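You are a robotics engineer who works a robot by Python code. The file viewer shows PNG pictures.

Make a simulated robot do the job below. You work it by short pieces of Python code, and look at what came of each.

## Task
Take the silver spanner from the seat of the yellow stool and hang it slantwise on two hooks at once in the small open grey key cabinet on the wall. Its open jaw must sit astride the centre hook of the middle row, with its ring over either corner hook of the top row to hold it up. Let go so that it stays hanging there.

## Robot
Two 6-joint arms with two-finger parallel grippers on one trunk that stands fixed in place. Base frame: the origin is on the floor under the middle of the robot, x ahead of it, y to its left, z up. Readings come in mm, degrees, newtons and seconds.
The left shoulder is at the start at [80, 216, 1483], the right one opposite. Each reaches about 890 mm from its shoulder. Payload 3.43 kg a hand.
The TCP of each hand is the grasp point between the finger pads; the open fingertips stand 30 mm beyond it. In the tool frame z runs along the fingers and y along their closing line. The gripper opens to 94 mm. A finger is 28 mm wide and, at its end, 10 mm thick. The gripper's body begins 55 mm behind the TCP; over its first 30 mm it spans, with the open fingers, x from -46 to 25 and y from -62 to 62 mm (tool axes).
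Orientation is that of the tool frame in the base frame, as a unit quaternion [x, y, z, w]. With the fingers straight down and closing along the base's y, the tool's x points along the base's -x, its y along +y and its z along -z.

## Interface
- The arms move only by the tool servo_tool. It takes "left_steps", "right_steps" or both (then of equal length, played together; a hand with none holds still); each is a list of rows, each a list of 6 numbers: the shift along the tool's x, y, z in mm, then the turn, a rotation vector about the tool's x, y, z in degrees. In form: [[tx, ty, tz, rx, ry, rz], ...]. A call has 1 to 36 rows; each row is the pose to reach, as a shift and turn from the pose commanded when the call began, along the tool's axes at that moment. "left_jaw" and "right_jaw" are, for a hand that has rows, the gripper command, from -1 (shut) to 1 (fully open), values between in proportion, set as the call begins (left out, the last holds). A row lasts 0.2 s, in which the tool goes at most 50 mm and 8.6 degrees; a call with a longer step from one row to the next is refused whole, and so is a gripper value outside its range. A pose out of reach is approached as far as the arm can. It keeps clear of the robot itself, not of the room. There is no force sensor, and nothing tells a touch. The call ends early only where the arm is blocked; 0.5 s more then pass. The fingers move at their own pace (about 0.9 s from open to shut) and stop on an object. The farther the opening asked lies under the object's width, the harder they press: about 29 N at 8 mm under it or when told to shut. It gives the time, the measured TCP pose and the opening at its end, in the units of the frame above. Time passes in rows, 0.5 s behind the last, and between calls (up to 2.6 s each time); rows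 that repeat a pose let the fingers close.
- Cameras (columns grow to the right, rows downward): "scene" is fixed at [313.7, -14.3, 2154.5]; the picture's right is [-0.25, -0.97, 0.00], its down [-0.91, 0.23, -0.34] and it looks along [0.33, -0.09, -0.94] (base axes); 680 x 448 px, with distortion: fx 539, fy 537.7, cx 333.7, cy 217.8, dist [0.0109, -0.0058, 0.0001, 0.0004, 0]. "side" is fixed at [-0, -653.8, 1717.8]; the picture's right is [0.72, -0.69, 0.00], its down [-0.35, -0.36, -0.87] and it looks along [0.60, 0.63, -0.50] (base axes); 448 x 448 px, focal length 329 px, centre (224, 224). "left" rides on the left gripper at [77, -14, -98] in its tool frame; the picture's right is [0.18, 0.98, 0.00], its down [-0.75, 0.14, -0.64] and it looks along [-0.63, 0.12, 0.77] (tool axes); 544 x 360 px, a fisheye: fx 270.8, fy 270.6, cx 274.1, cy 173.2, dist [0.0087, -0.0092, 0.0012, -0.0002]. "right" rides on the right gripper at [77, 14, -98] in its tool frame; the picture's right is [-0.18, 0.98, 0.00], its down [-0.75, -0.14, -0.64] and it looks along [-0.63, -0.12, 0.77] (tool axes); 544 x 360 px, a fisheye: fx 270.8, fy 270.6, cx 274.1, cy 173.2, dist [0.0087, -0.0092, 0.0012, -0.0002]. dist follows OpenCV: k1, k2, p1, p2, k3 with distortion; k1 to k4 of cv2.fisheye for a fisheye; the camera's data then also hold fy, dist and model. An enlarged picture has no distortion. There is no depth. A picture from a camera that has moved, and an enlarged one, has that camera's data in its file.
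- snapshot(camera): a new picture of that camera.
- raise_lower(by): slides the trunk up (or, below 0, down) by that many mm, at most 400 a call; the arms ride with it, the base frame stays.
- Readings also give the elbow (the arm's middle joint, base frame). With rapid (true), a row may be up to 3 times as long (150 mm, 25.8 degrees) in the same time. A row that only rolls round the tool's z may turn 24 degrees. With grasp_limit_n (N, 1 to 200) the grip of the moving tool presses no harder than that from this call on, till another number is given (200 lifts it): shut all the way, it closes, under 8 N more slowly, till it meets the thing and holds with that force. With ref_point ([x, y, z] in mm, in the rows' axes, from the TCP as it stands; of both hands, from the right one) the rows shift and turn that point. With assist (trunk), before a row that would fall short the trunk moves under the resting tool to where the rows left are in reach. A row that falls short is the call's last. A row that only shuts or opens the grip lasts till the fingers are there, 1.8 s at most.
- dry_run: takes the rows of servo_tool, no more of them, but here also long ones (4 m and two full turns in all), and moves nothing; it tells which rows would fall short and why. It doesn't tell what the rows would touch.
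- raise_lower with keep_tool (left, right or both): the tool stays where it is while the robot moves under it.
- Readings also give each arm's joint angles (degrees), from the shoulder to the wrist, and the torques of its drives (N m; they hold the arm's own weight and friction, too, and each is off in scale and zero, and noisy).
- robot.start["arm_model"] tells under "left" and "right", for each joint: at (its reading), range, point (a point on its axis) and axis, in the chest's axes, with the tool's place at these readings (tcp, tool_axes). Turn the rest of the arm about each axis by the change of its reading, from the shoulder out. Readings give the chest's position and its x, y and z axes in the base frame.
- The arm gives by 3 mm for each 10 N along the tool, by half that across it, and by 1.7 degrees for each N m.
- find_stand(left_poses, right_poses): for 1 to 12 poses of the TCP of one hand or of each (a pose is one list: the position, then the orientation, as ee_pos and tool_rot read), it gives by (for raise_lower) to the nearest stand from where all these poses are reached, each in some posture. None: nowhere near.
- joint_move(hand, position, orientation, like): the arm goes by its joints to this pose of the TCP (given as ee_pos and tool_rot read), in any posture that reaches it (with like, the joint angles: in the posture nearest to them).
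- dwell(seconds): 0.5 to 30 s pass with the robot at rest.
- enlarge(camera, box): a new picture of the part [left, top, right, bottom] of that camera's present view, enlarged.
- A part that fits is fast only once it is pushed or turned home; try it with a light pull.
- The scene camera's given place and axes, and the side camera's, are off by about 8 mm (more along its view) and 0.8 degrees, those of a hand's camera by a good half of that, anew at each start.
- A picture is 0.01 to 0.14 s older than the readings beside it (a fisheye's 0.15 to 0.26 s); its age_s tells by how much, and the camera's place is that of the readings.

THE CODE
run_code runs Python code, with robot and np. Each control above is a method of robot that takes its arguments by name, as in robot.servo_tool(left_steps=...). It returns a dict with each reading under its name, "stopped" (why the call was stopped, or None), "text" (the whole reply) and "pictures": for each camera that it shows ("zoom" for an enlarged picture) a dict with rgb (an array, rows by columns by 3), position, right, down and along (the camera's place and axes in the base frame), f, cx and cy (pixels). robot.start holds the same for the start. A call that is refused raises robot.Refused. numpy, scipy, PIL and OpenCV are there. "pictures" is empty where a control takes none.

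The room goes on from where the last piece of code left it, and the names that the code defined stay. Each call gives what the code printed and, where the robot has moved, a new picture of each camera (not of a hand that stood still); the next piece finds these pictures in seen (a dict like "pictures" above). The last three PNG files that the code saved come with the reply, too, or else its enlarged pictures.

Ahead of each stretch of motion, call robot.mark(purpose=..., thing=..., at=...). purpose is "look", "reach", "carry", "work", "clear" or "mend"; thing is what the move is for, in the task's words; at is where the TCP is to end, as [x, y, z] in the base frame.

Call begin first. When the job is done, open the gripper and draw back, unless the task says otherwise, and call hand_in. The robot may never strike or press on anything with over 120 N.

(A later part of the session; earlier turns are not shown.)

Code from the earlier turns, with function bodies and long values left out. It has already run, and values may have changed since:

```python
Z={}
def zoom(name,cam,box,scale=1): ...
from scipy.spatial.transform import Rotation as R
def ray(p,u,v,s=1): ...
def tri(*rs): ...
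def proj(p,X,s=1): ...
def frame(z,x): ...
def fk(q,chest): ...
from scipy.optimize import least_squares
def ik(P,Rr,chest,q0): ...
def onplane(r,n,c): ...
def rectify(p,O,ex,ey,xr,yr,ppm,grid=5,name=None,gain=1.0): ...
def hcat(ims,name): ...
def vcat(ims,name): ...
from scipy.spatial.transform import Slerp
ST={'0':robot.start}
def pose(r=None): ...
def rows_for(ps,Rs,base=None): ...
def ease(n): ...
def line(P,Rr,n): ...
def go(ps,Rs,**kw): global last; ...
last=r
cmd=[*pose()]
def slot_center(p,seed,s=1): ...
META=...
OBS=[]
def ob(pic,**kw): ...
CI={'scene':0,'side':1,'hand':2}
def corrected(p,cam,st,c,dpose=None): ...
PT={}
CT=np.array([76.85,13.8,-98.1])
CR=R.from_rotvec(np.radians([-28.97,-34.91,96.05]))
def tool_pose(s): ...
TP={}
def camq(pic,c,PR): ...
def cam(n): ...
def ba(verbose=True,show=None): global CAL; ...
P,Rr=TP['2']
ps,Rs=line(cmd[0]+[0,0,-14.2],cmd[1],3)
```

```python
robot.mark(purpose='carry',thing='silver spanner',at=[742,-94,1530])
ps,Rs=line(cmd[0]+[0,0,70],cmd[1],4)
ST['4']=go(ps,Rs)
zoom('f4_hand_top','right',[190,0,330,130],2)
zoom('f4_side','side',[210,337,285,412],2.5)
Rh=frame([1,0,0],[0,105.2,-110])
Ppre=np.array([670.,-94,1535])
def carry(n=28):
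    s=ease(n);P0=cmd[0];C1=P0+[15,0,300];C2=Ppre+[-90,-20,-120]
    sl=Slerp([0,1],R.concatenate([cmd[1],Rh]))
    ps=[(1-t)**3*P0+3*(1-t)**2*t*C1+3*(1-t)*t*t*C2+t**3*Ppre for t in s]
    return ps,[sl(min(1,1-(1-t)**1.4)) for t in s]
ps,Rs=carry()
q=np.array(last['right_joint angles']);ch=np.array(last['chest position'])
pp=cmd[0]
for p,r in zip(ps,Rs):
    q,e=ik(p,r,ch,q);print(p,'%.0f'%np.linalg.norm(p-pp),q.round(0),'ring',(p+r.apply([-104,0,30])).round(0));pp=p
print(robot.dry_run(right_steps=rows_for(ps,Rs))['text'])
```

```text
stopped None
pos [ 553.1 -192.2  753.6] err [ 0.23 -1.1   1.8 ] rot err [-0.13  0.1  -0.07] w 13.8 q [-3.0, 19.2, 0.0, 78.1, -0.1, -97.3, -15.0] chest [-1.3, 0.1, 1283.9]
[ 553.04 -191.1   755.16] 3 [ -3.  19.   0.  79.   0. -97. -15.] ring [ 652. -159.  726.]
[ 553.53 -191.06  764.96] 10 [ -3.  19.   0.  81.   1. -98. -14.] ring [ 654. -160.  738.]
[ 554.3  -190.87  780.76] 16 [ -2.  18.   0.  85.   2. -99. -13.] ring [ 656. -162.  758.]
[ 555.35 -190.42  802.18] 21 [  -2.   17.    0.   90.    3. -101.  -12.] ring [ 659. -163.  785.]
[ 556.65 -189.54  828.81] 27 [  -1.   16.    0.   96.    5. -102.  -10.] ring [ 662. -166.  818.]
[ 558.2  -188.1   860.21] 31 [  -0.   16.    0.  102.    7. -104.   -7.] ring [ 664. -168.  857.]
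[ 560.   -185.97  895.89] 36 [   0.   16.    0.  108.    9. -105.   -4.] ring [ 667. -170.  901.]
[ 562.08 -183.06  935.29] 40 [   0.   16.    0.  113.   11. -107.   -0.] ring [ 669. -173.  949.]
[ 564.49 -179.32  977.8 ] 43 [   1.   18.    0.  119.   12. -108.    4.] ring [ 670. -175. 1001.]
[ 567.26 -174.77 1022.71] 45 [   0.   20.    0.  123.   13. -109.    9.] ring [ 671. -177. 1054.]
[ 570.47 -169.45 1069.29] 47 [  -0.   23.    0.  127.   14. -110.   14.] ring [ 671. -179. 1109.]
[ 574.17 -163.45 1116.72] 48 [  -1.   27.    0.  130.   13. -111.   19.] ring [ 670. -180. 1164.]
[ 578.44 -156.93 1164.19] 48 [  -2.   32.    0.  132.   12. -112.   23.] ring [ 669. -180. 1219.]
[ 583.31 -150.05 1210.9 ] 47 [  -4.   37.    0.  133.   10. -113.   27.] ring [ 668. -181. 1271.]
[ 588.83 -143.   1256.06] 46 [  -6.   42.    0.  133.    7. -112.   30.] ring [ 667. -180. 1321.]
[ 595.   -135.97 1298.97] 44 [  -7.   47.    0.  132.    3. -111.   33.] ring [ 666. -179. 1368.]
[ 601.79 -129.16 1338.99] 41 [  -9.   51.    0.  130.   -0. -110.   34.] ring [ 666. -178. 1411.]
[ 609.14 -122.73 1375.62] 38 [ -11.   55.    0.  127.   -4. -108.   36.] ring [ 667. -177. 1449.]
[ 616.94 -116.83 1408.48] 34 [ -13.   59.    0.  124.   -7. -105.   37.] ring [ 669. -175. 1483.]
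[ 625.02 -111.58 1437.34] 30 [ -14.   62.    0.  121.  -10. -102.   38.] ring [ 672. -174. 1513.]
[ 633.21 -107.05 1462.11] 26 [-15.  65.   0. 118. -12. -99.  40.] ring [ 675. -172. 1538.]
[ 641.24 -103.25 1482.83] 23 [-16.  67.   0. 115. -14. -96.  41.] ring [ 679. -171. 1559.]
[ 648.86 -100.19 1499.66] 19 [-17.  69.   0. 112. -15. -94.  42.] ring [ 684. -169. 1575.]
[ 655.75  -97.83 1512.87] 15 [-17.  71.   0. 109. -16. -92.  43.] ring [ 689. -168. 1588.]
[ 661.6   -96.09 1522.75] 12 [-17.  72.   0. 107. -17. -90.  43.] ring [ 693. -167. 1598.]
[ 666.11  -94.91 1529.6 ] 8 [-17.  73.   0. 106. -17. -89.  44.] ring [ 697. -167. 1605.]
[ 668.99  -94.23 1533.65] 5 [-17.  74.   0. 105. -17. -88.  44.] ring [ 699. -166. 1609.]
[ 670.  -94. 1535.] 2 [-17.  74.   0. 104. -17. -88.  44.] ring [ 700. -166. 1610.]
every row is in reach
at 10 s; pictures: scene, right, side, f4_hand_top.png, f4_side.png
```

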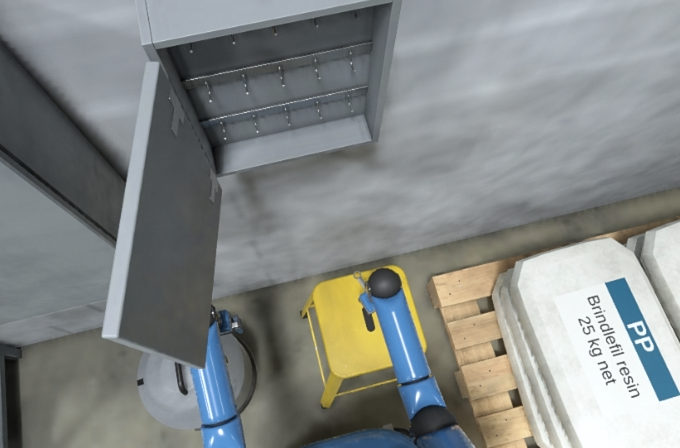

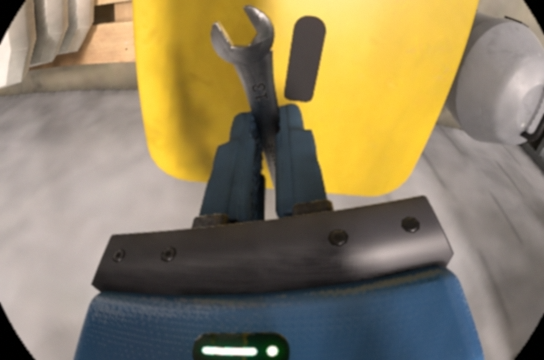

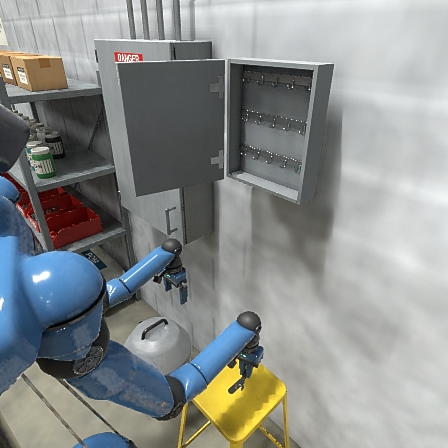

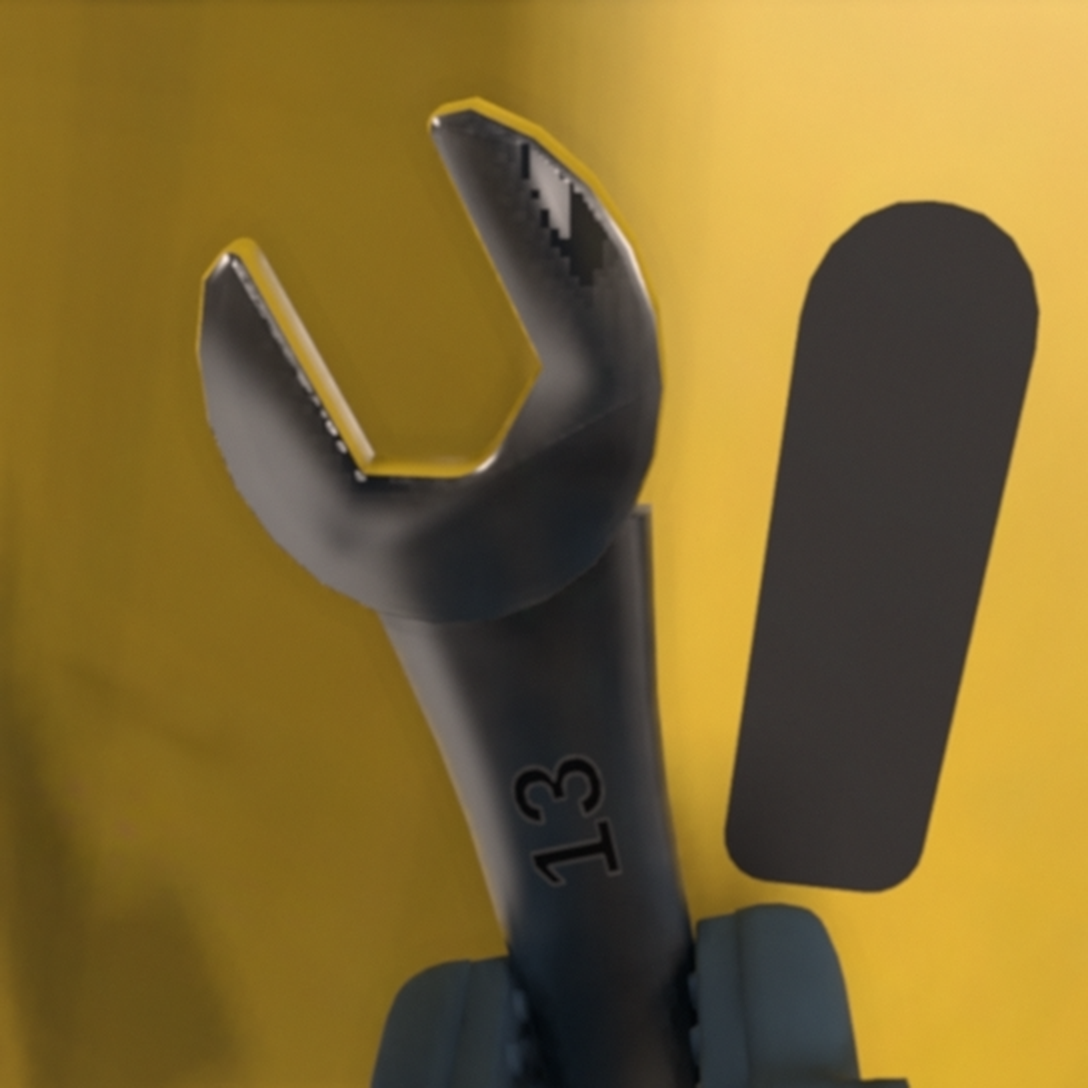

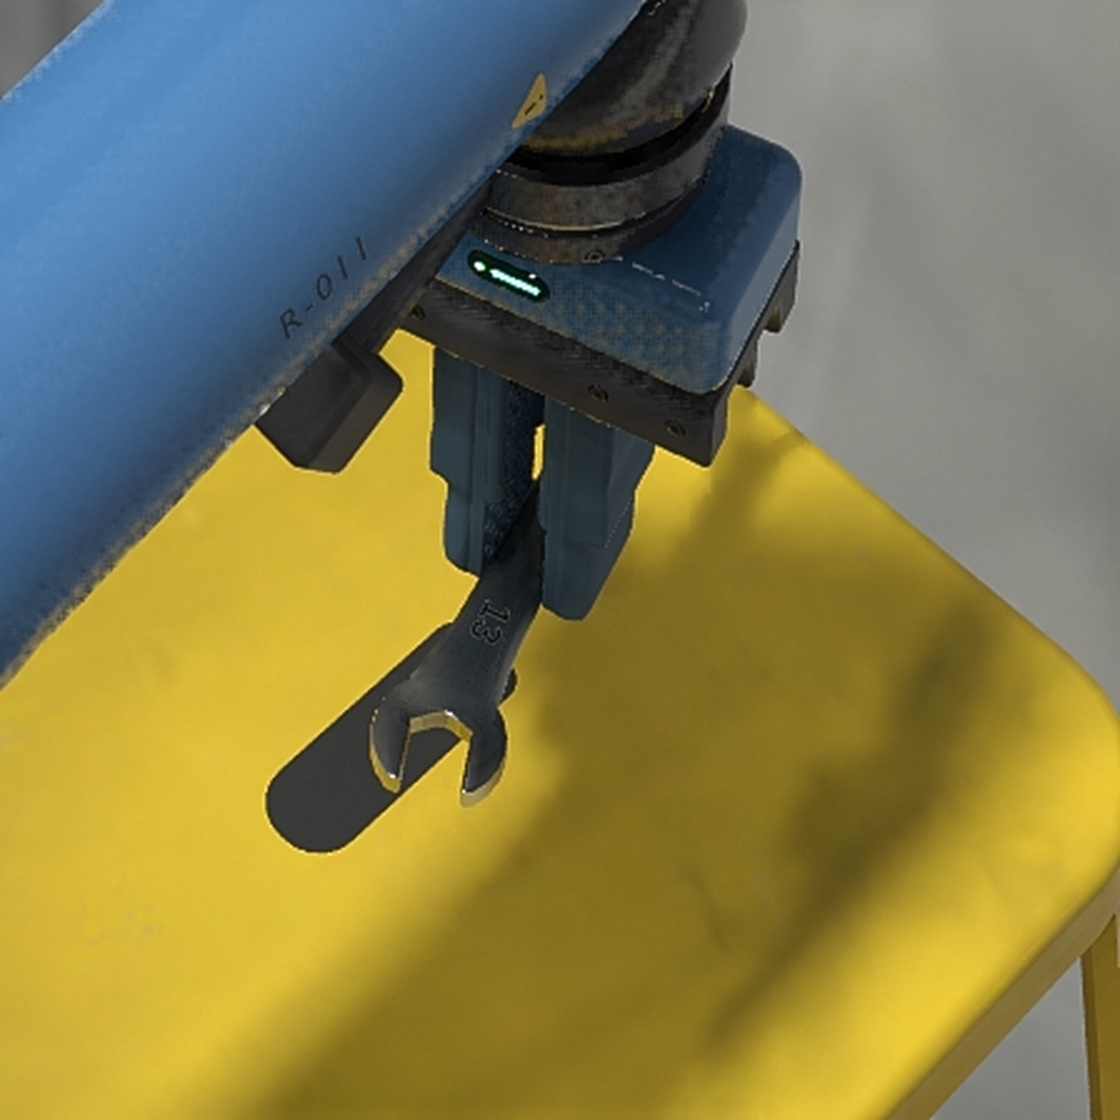

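```python
def carry(n=28):
    s=ease(n);P0=cmd[0];C1=P0+[25,0,300];C2=Ppre+[-70,-20,-120]
    sl=Slerp([0,1],R.concatenate([cmd[1],Rh]))
    ps=[(1-t)**3*P0+3*(1-t)**2*t*C1+3*(1-t)*t*t*C2+t**3*Ppre for t in s]
    return ps,[sl(min(1,1-(1-t)**1.6)) for t in s]
ps,Rs=carry()
t=robot.dry_run(right_steps=rows_for(ps,Rs))['text'];print(t, max((p+r.apply([-104,0,30]))[0] for p,r in zip(ps,Rs)))
if 'every row' in t: ST['5']=go(ps,Rs)
```

```text
every row is in reach 700.0
stopped None
pos [ 669.1  -93.7 1534.4] err [-0.9  0.3 -0.6] rot err [0.09 0.23 0.09] w 13.8 q [-17.5, 73.9, 0.0, 104.9, -17.3, -89.0, 44.2] chest [0.2, -0.5, 1284.8]
at 16 s; pictures: scene, right, side
```

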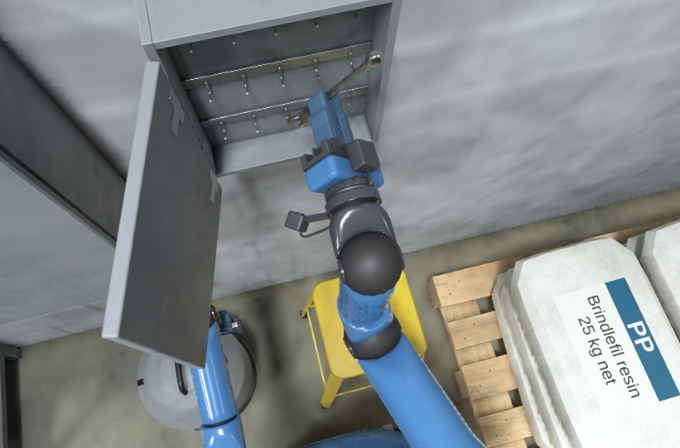

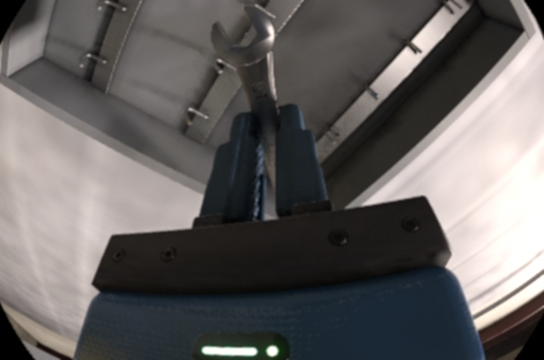

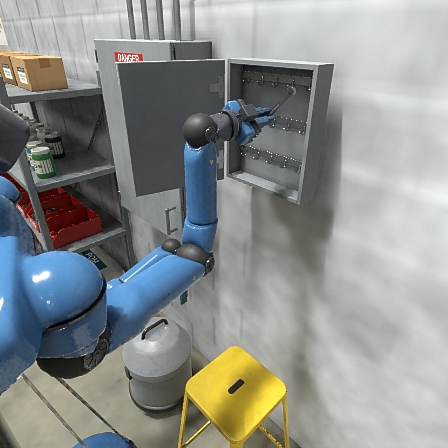

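```python
zoom('f5_scene','scene',[270,15,400,135],2)
zoom('f5_side','side',[240,68,315,143],2.5)
zoom('f5_hand','right',[170,0,320,140],2)
```

```text
at 16 s; pictures: f5_scene.png, f5_side.png, f5_hand.png
```

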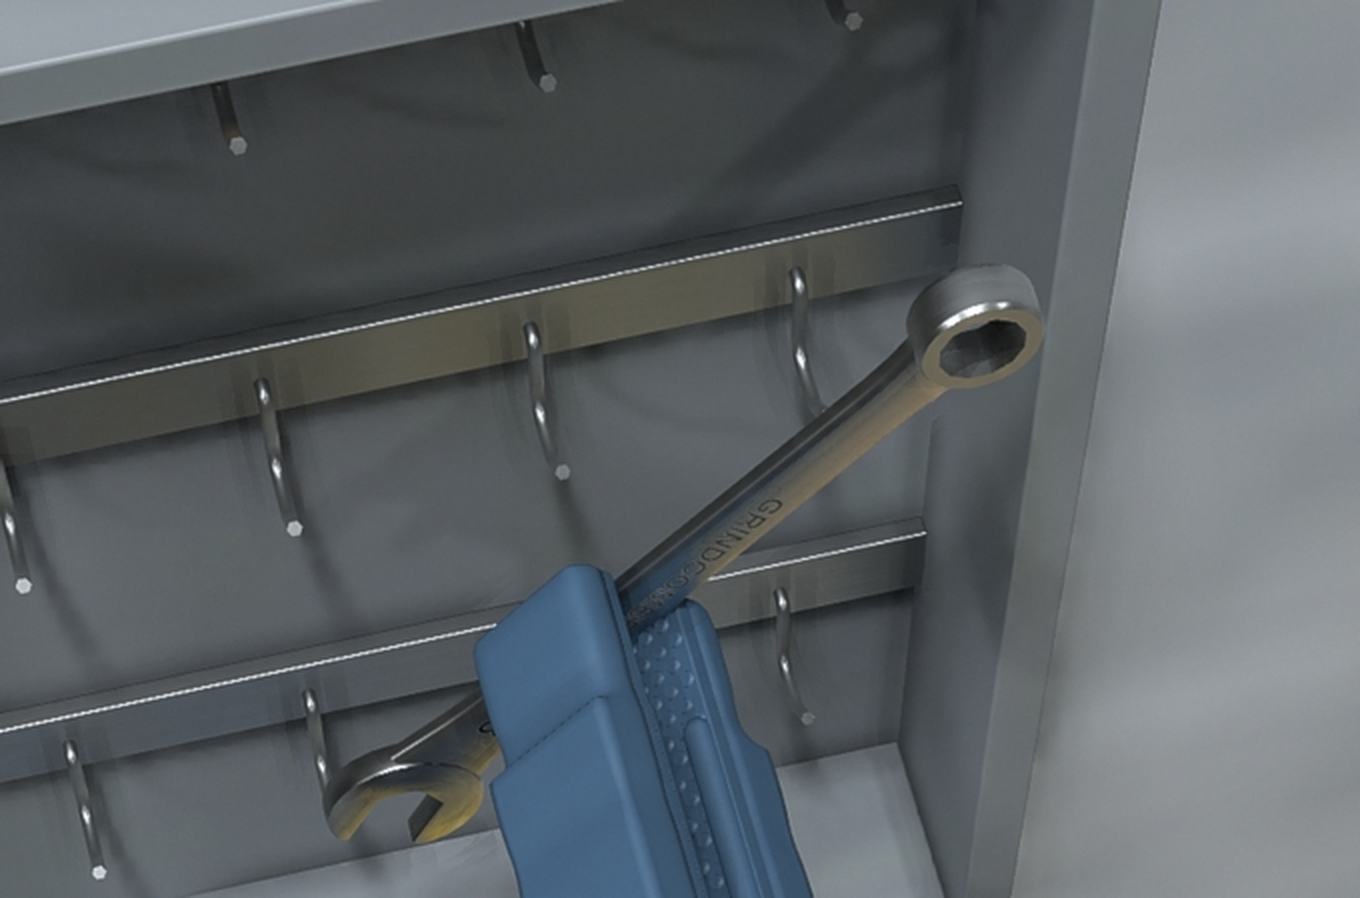

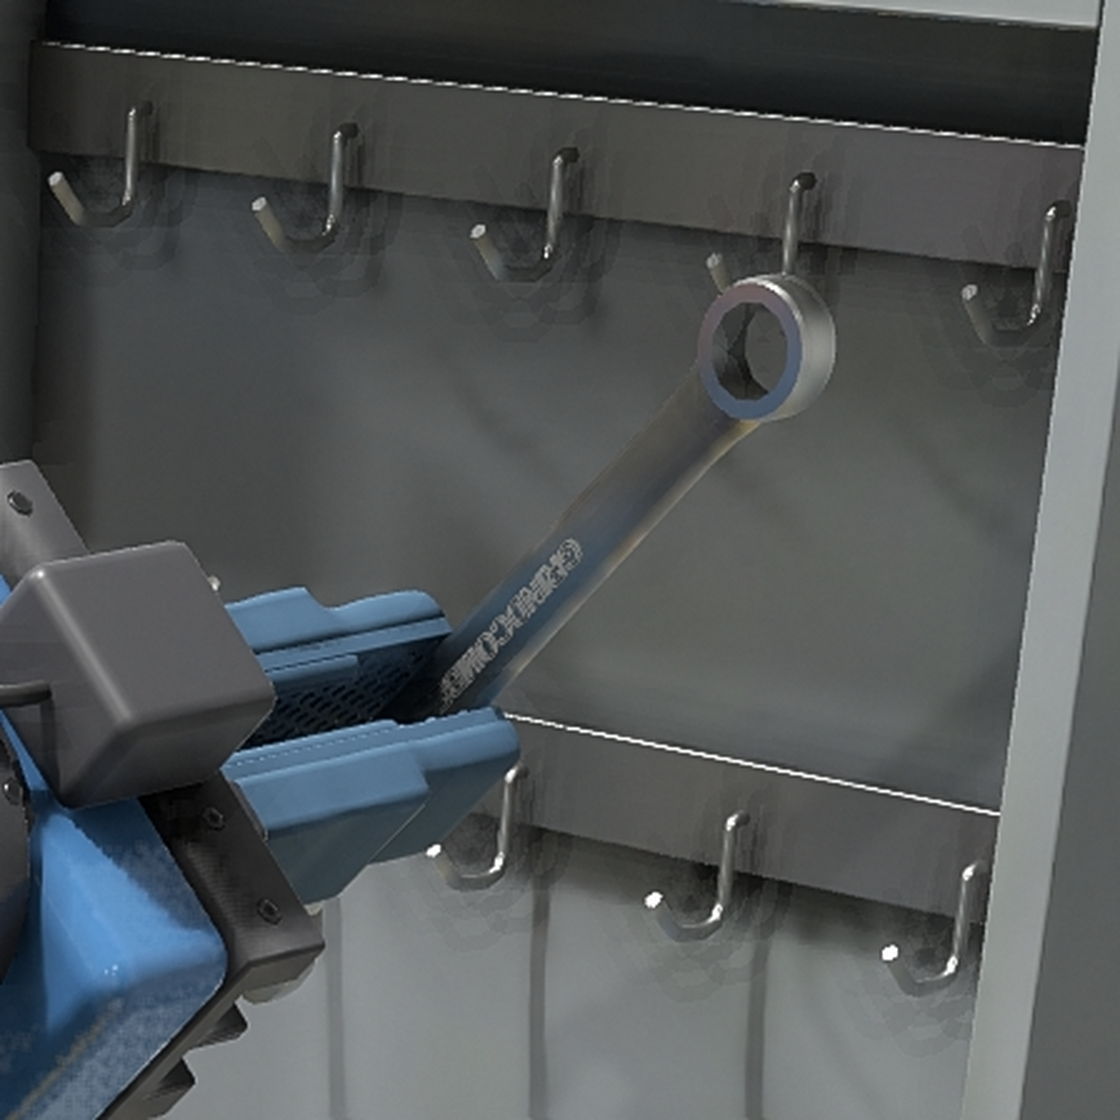

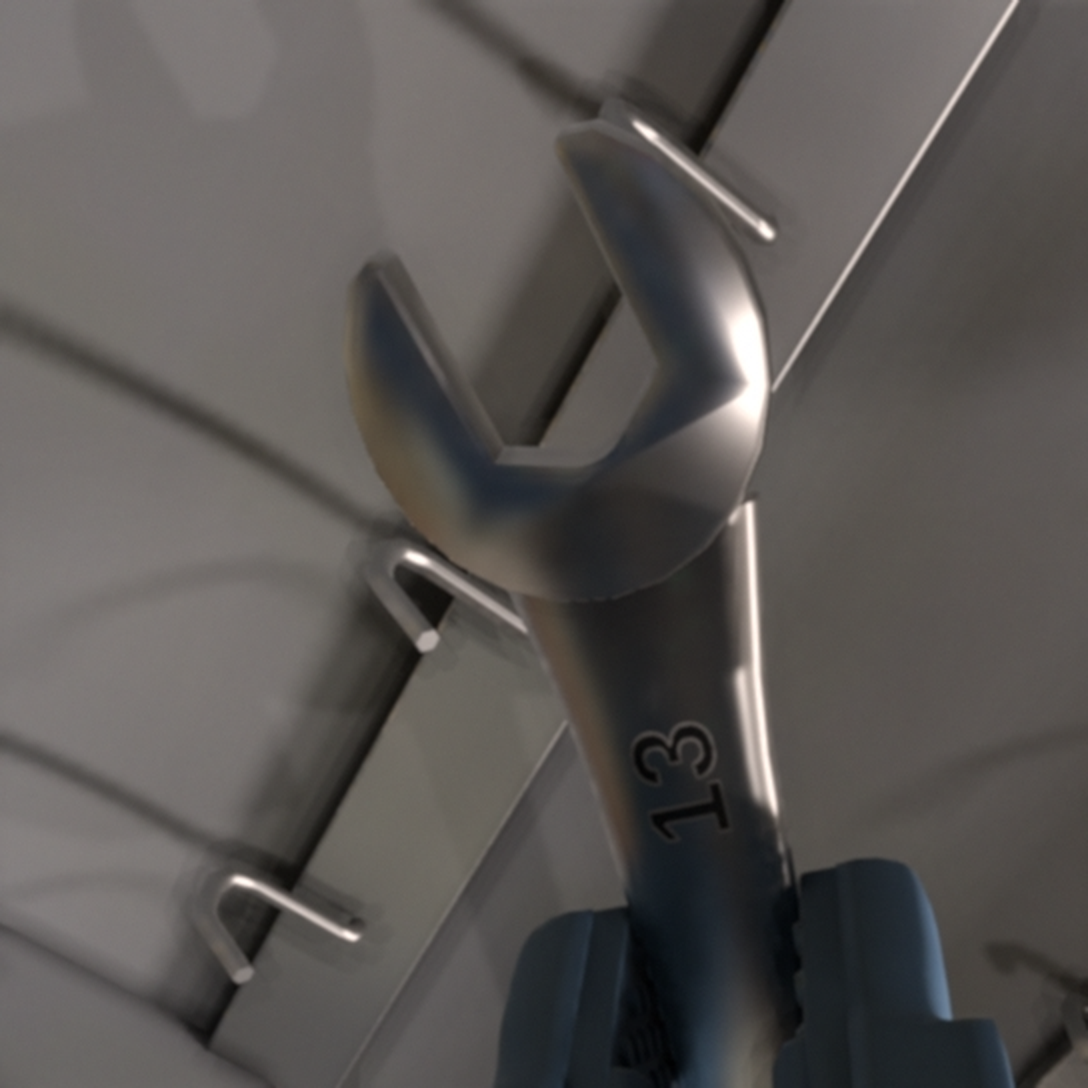

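```python
zoom('f5_hand_r','right',[310,0,480,160],2)
zoom('f5_scene_g','scene',[285,80,400,190],2)
zoom('f5_hand_l','right',[60,0,210,140],2)
```

```text
at 16 s; pictures: f5_hand_r.png, f5_scene_g.png, f5_hand_l.png
```

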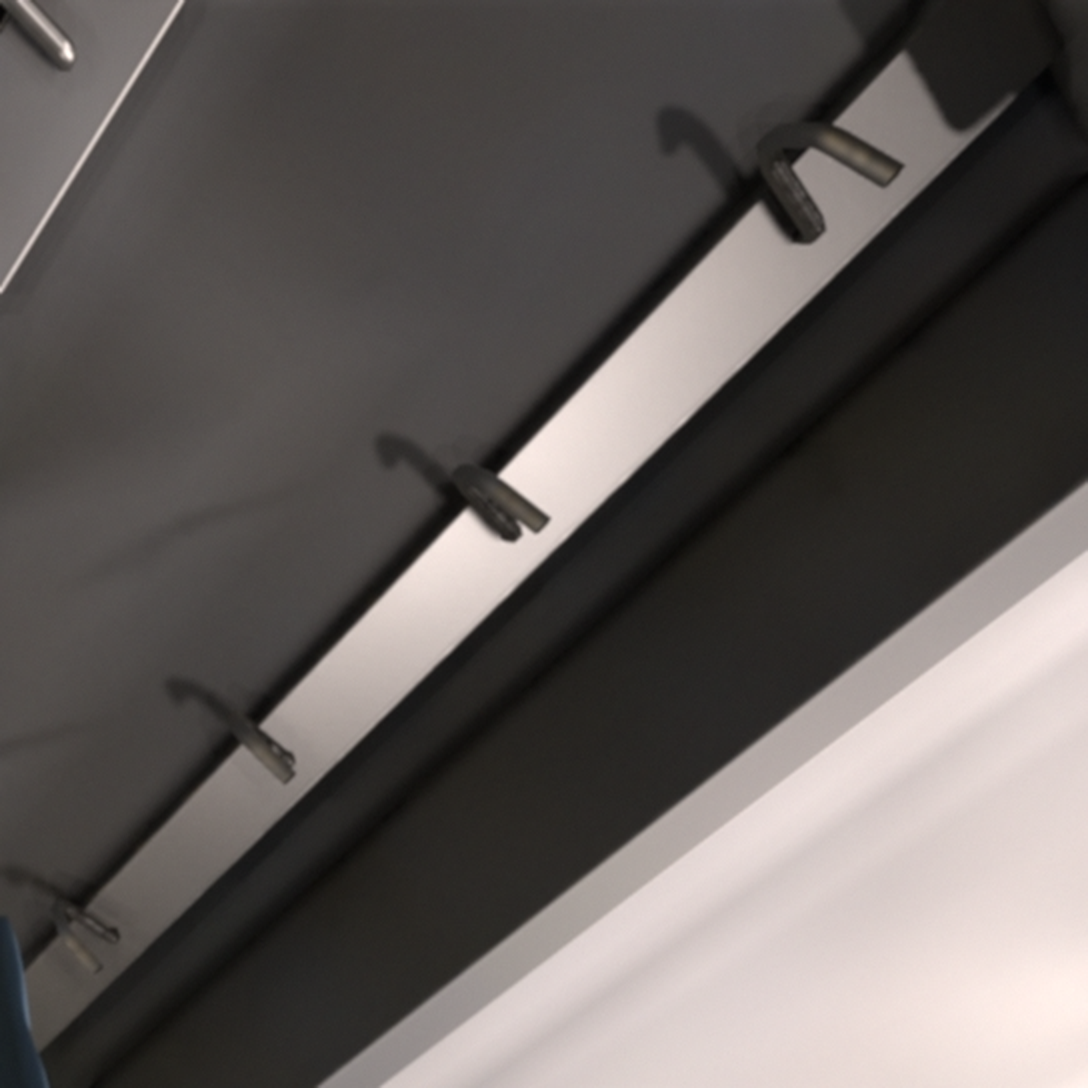

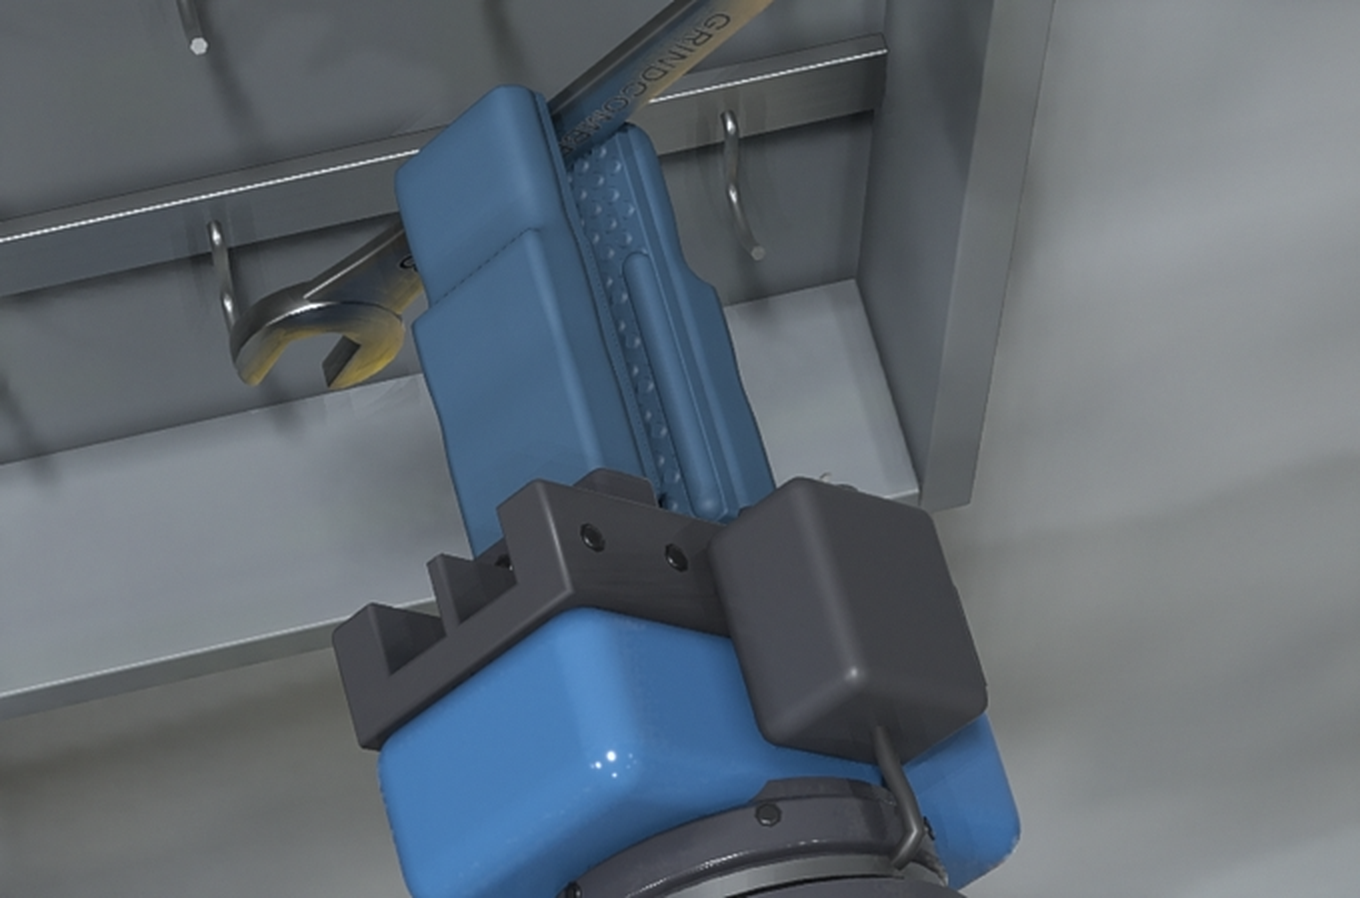

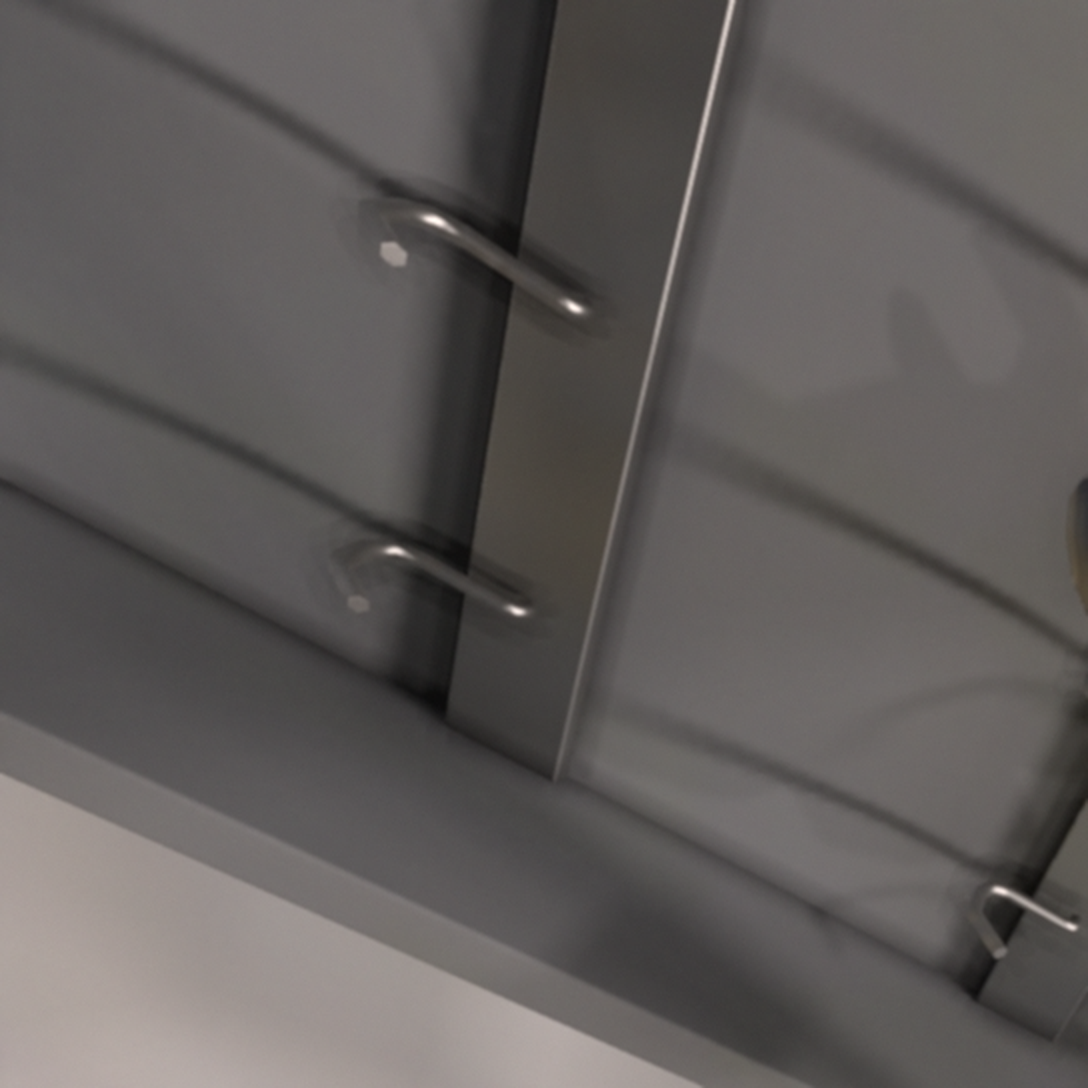

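```python
META.update({'f4_hand_top':('hand','4',2),'f4_side':('side','4',2.5),'f5_scene':('scene','5',2),'f5_side':('side','5',2.5),'f5_hand':('hand','5',2),'f5_hand_r':('hand','5',2),'f5_hand_l':('hand','5',2),'f5_scene_g':('scene','5',2)})
ob('f5_scene',s_ring=(983,347),s_G=(765,507),w_tip2=(238,145),w_tip3=(547,82),w_tip4=(853,19),w_tip7=(294,527),w_tip8=(562,471),w_tip6=(23,585),s_js=(416,842),s_jl=(346,841),s_jb=(444,803))
ob('f5_side',s_ring=(750,352),s_G=(570,552),w_tip0=(56,180),w_tip1=(260,205),w_tip2=(478,232),w_tip3=(714,260),w_tip4=(969,292),w_tip7=(433,852),w_tip8=(654,900),w_tip9=(890,953),Bp=(453,632),Bm=(497,707),t_R1=(19,502))
ob('f5_scene_g',t_R1=(592,537))
ob('f5_hand',w_tip8=(428,641),w_tip9=(242,974),s_3=(674,750),s_js=(372,263),s_jl=(558,145),s_jb=(498,461))
ob('f5_hand_r',w_tip0=(895,176),w_tip1=(544,525),w_tip2=(291,778),w_tip3=(98,969))
ob('f5_hand_l',w_tip13=(393,253),w_tip14=(358,604))
ob('h_scene',w_tip13=(921,702),w_tip14=(1106,662))
ob('f4_side',s_3=(486,632),s_js=(467,795),s_jl=(392,779),t_S3=(598,393),t_S4=(675,428))
ob('f4_hand_top',s_3=(558,786),s_js=(230,255),s_jl=(434,122),s_jb=(362,477))
ba(show=('s_','w_tip','t_R'))
print(TP['5'][0],np.degrees((TP['5'][1]*cmd[1].inv()).as_rotvec()))
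```

```text
f4_side s_jl [ 1.02 -0.26]
cost 38.12371330812637
[[-1.63  6.23  0.07 -0.22  0.08  0.26]
 [-1.77 -1.74 -0.63 -0.06 -0.4  -0.02]
 [-0.1   2.83 -2.56 -0.11 -0.21  0.48]]
finger [13.77  0.93 29.73]
[[ 0.25 -0.    0.23 -0.01  0.03  0.  ]
 [ 0.21  0.37  0.1   0.05 -0.04 -0.03]
 [ 0.23 -0.49  0.1  -0.01  0.    0.03]
 [-0.6   0.07 -0.26  0.01 -0.   -0.02]
 [-0.08  0.05 -0.16  0.04  0.02  0.01]]
s_3 [28.45 -0.11 25.33] [0.42 0.17 0.99]
s_G [-44.56   0.49  25.28] [0.39 0.34 0.58]
s_jb [51.22 -7.91 25.91] [0.19 0.19 0.56]
s_jl [68.67  1.85 25.94] [0.19 0.17 0.52]
s_js [ 64.57 -12.6   26.73] [0.19 0.18 0.52]
s_ring [-94.34  -0.05  22.46] [0.4  0.36 0.6 ]
t_R1 [-24.19  39.68 -64.61] [0.46 0.38 0.55]
w_tip0 [ 758.93   56.2  1605.67] [0.66 0.52 0.5 ]
w_tip1 [ 758.8     3.5  1605.59] [0.62 0.44 0.49]
w_tip13 [ 758.56 -102.21 1385.03] [0.77 0.42 0.64]
w_tip14 [ 758.33 -154.92 1385.17] [0.71 0.47 0.61]
w_tip2 [ 758.69  -49.24 1605.71] [0.58 0.4  0.47]
w_tip3 [ 758.7  -101.97 1605.69] [0.57 0.38 0.46]
w_tip4 [ 758.75 -154.74 1605.59] [0.63 0.43 0.48]
w_tip5 [ 758.26   56.09 1495.88] [0.73 0.56 0.57]
w_tip6 [ 758.72    3.28 1495.4 ] [0.65 0.46 0.54]
w_tip7 [ 758.77  -49.33 1495.27] [0.59 0.41 0.46]
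w_tip8 [ 758.64 -102.13 1495.41] [0.54 0.35 0.38]
w_tip9 [ 758.53 -154.83 1495.26] [0.54 0.37 0.39]
[ 669.52  -93.65 1534.75] [0.14 0.24 0.16]
at 16 s; pictures: none, as the robot has not moved
```

```python
H1=np.array([758.7,-154.78,1605.6]);H2=np.array([758.7,-49.3,1495.35])
P5,R5=TP['5']
im=rectify(cam('f5_hand'),P5+R5.apply([0,0,26]),R5.apply([1,0,0]),R5.apply([0,-1,0]),(35,75),(-20,22),16,name='jaw_rect',gain=1.5)
d=(H2-H1)/np.linalg.norm(H2-H1)
Rt=frame([1,0,0],d)*R.from_euler('z',1.0,degrees=True)
print('H2 in tool, ring on H1',Rt.inv().apply(H2-H1)+[-94.3,0,0])
RB=np.array([-94.3,0,30.7])   # centre of the ring's back face, tool frame
def tcp_for(X,h,y=0,Rr=None): return H1+[X,y,h]-(Rr or Rt).apply(RB)
Rbias=R.from_rotvec(np.radians([0.1,0.2,0.1]))
Rc=Rbias.inv()*Rt
tgt=tcp_for(-5,-2.5);print(tgt)
robot.mark(purpose='carry',thing='silver spanner',at=[float(v) for v in tcp_for(16,-12.5)])
ps,Rs=line(tgt+[0.3,0,0],Rc,6)
ST['6']=go(ps,Rs)
def look(k):
    zoom('f%s_scene'%k,'scene',[260,0,380,110],2);zoom('f%s_side'%k,'side',[250,68,325,143],2.5);zoom('f%s_hand'%k,'right',[170,0,320,140],2)
    META.update({'f%s_scene'%k:('scene',k,2),'f%s_side'%k:('side',k,2.5),'f%s_hand'%k:('hand',k,2)})
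    P,Rr=tool_pose(k);print('ring back rel H1',P+Rr.apply(RB)-H1,'H2 in tool',Rr.inv().apply(H2-P))
look('6')
```

```text
H2 in tool, ring on H1 [58.26 -2.66  0.  ]
[ 723.    -88.41 1536.11]
stopped None
pos [ 724.   -85.9 1536.7] err [0.7  2.51 0.59] rot err [ 0.16 -0.16 -0.31] w 13.8 q [-16.5, 75.8, 0.0, 93.4, -17.2, -79.3, 47.8] chest [0.3, -0.4, 1284.8]
ring back rel H1 [-4.32  2.17 -1.48] H2 in tool [55.71 -3.07 33.73]
at 18 s; pictures: scene, right, side, f6_scene.png, f6_side.png, f6_hand.png
```

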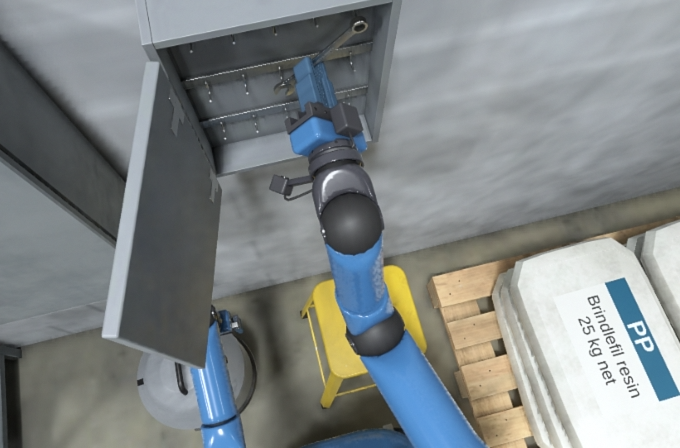

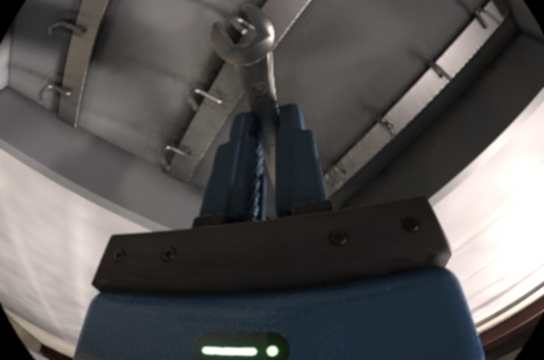

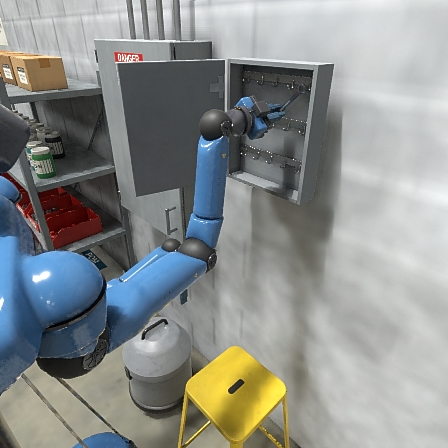

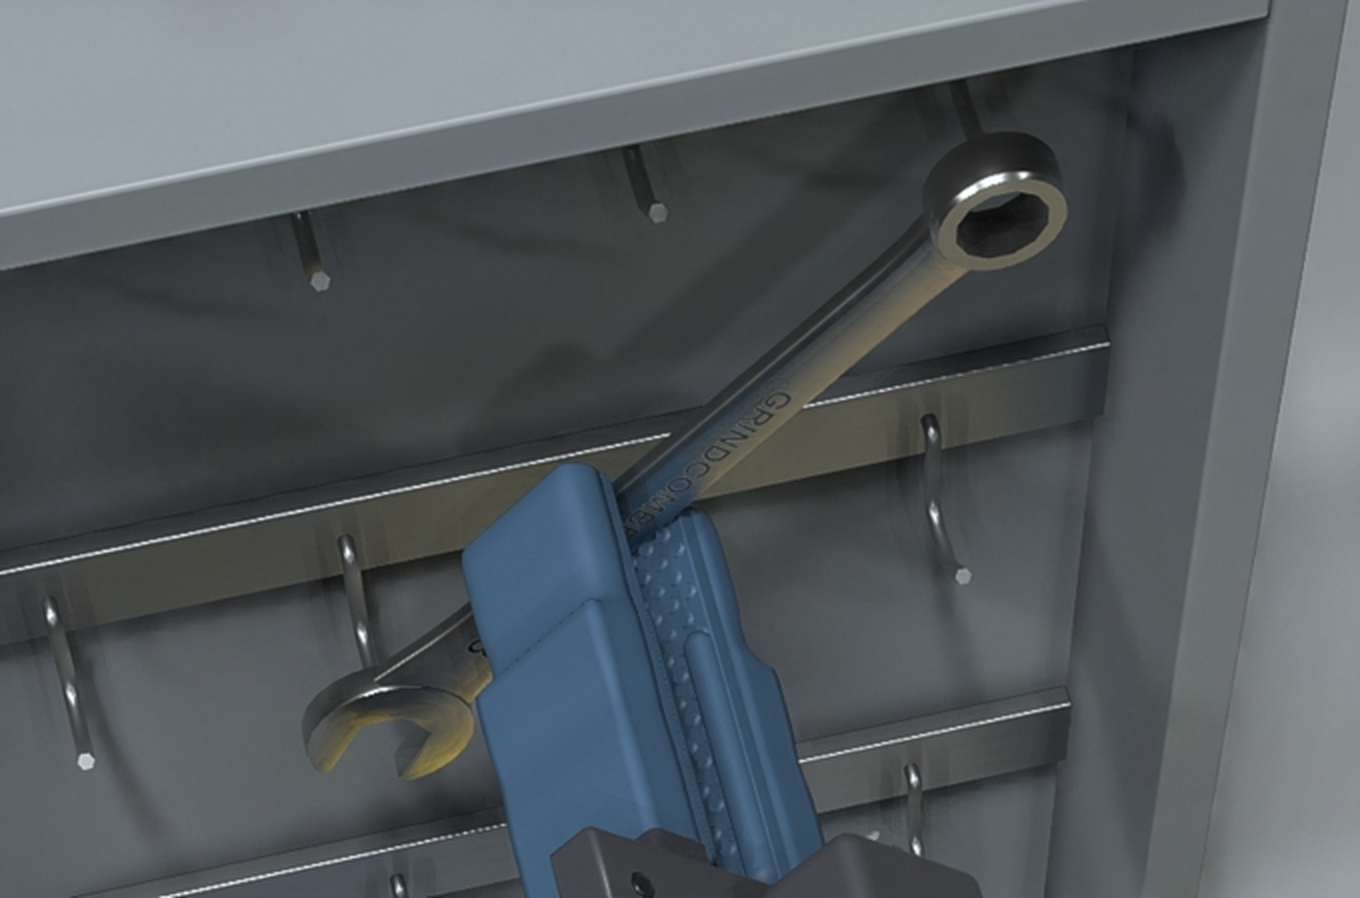

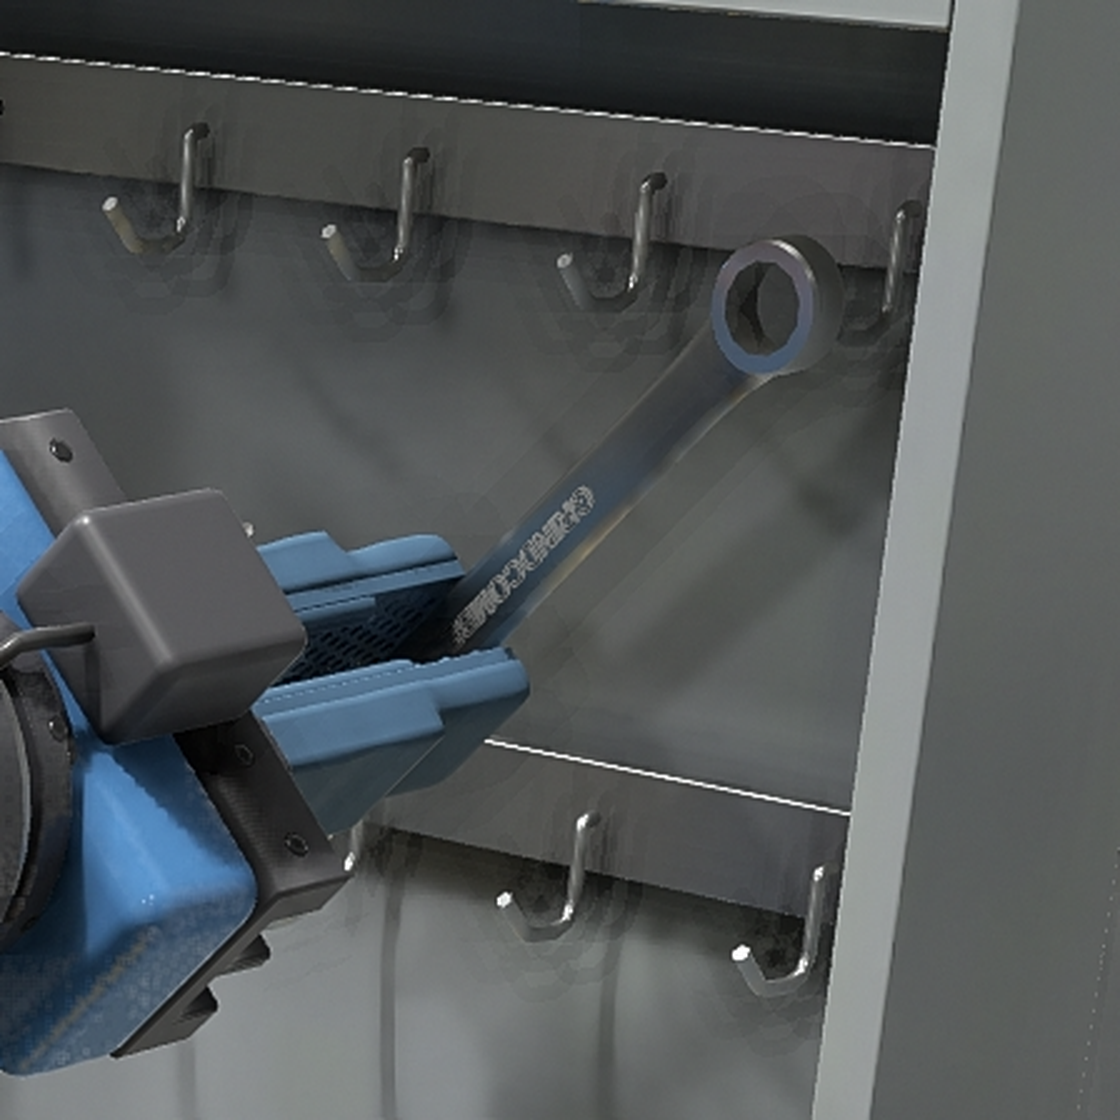

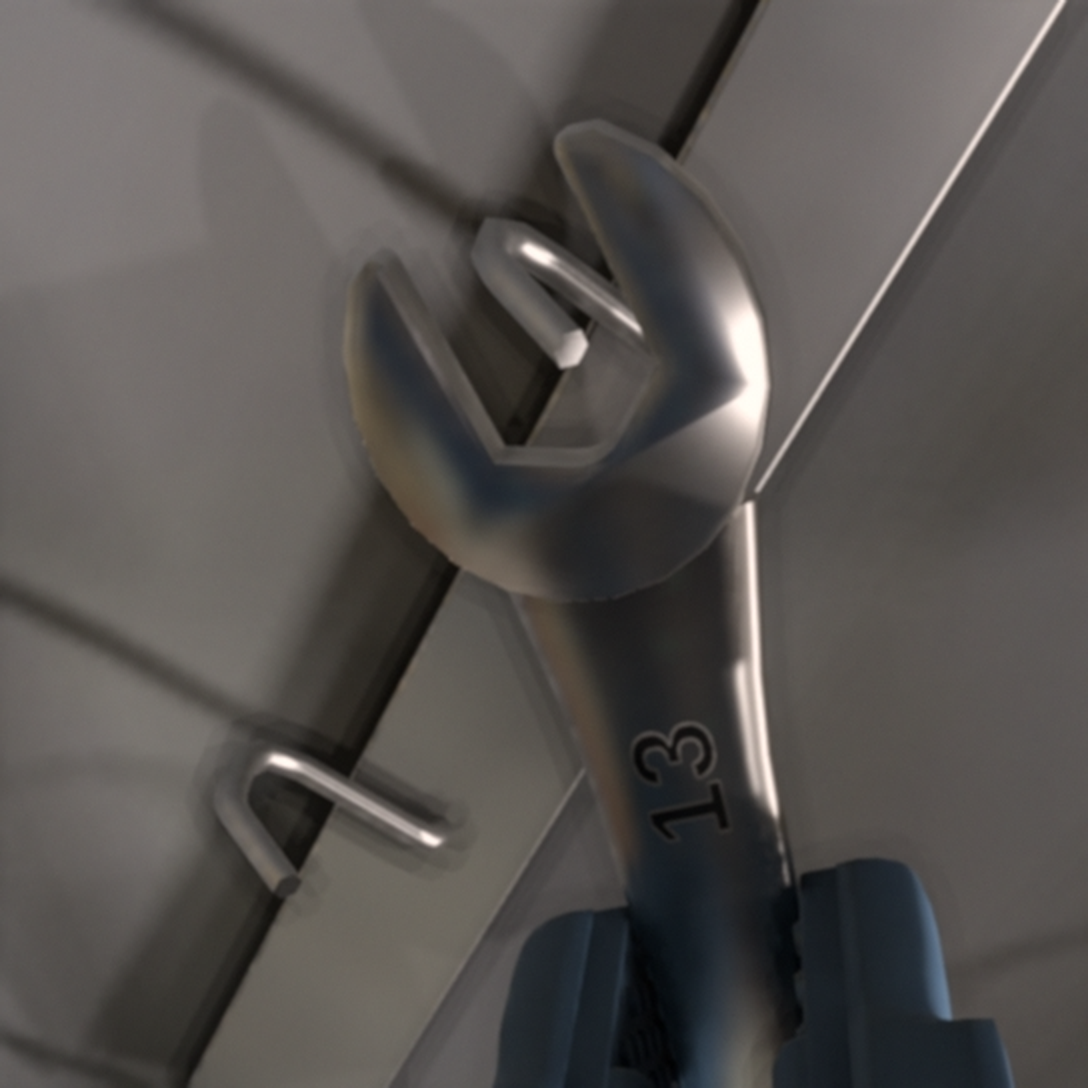

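```python
ob('f6_scene',s_ring=(1003,225),s_G=(774,400),w_tip2=(320,281),w_tip3=(657,212),w_tip6=(85,761),w_tip9=(962,576),s_js=(404,780),s_jl=(326,772),s_jb=(433,735),t_R1=(642,884))
ob('f6_side',s_ring=(762,311),s_G=(582,499),w_tip2=(329,232),w_tip3=(564,260),w_tip8=(504,900),w_tip9=(740,953),Bp=(464,574),Bm=(508,648),t_R1=(61,450))
ob('f6_hand',w_tip7=(571,349),w_tip8=(289,884),s_3=(674,750),s_js=(372,263),s_jl=(558,145),s_jb=(498,461))
ba(show=('s_','w_tip4','w_tip7'))
P,Rr=TP['6'];H1=PT['w_tip4'].copy();H2=PT['w_tip7'].copy()
RB=PT['s_ring']+[0,0,8.2]
print(P,P-cmd[0],np.degrees((Rr*Rt.inv()).as_rotvec()))
print('ring back rel H1',P+Rr.apply(RB)-H1,'H2 in tool',Rr.inv().apply(H2-P))
print('direct ring front', tri(ray(cam('f6_scene'),1003,225,2),ray(cam('f6_side'),762,311,2.5))[0]-H1)
im=rectify(cam('f6_hand'),P+Rr.apply([0,0,28]),Rr.apply([1,0,0]),Rr.apply([0,-1,0]),(35,75),(-20,22),16,name='jaw_rect',gain=1.5)
```

```text
f4_side s_jl [ 1.05 -0.07]
cost 60.28910258913494
[[-1.05  6.84  1.25 -0.24  0.12  0.27]
 [-1.62 -3.   -0.46 -0.03 -0.4   0.04]
 [ 0.04  2.79 -2.88 -0.11 -0.2   0.46]]
finger [13.81  0.99 29.64]
[[ 0.38 -0.02  0.24 -0.01  0.03  0.  ]
 [ 0.18  0.36  0.06  0.06 -0.05 -0.03]
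 [ 0.2  -0.5   0.09 -0.02  0.    0.03]
 [-0.58  0.11 -0.24  0.02 -0.01 -0.02]
 [ 0.45  0.39  0.01  0.07 -0.02  0.04]
 [-0.62 -0.35 -0.16 -0.05  0.05 -0.04]]
s_3 [28.48 -0.16 25.36] [0.39 0.16 0.97]
s_G [-44.72   0.7   25.5 ] [0.29 0.24 0.48]
s_jb [51.32 -7.94 26.03] [0.16 0.16 0.47]
s_jl [68.73  1.73 26.26] [0.16 0.15 0.46]
s_js [ 64.68 -12.67  26.69] [0.16 0.16 0.46]
s_ring [-94.34   0.06  22.74] [0.3  0.27 0.51]
w_tip4 [ 759.57 -154.42 1605.89] [0.57 0.36 0.38]
w_tip7 [ 759.32  -48.87 1495.69] [0.49 0.29 0.3 ]
[ 723.87  -86.43 1536.76] [0.57 1.98 0.65] [-0.08 -0.28 -0.41]
ring back rel H1 [-5.56  1.51 -1.84] H2 in tool [55.91 -2.08 34.97]
direct ring front [-13.72   1.68  -1.9 ]
at 18 s; pictures: jaw_rect.png
```

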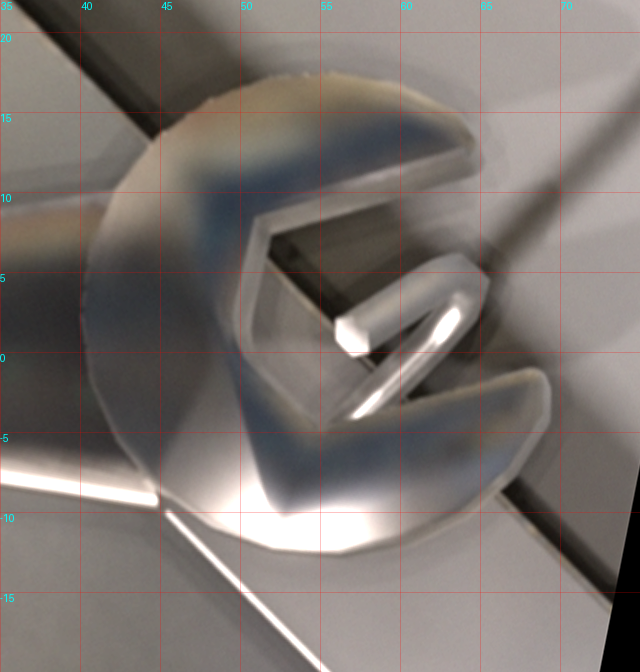

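```python
cur=P+Rr.apply(RB)-H1
base=cmd[0]-cur   # commanded TCP for the ring's back face on the tip
way=[(-3.5,0.3,-2.4),(0,0,-2.9),(3,0,-3.3),(5,0,-3.7)]
ST['7']=go([base+w for w in way],[cmd[1]]*len(way))
look('7')
```

```text
stopped None
pos [ 733.8  -89.3 1534.8] err [-0.06  0.62  0.55] rot err [ 0.16 -0.16 -0.31] w 13.8 q [-15.9, 76.0, 0.0, 91.4, -16.7, -77.6, 48.3] chest [0.3, -0.5, 1284.8]
ring back rel H1 [ 4.62 -0.87 -3.89] H2 in tool [56.03  0.78 24.66]
at 19 s; pictures: scene, right, side, f7_scene.png, f7_side.png, f7_hand.png
```

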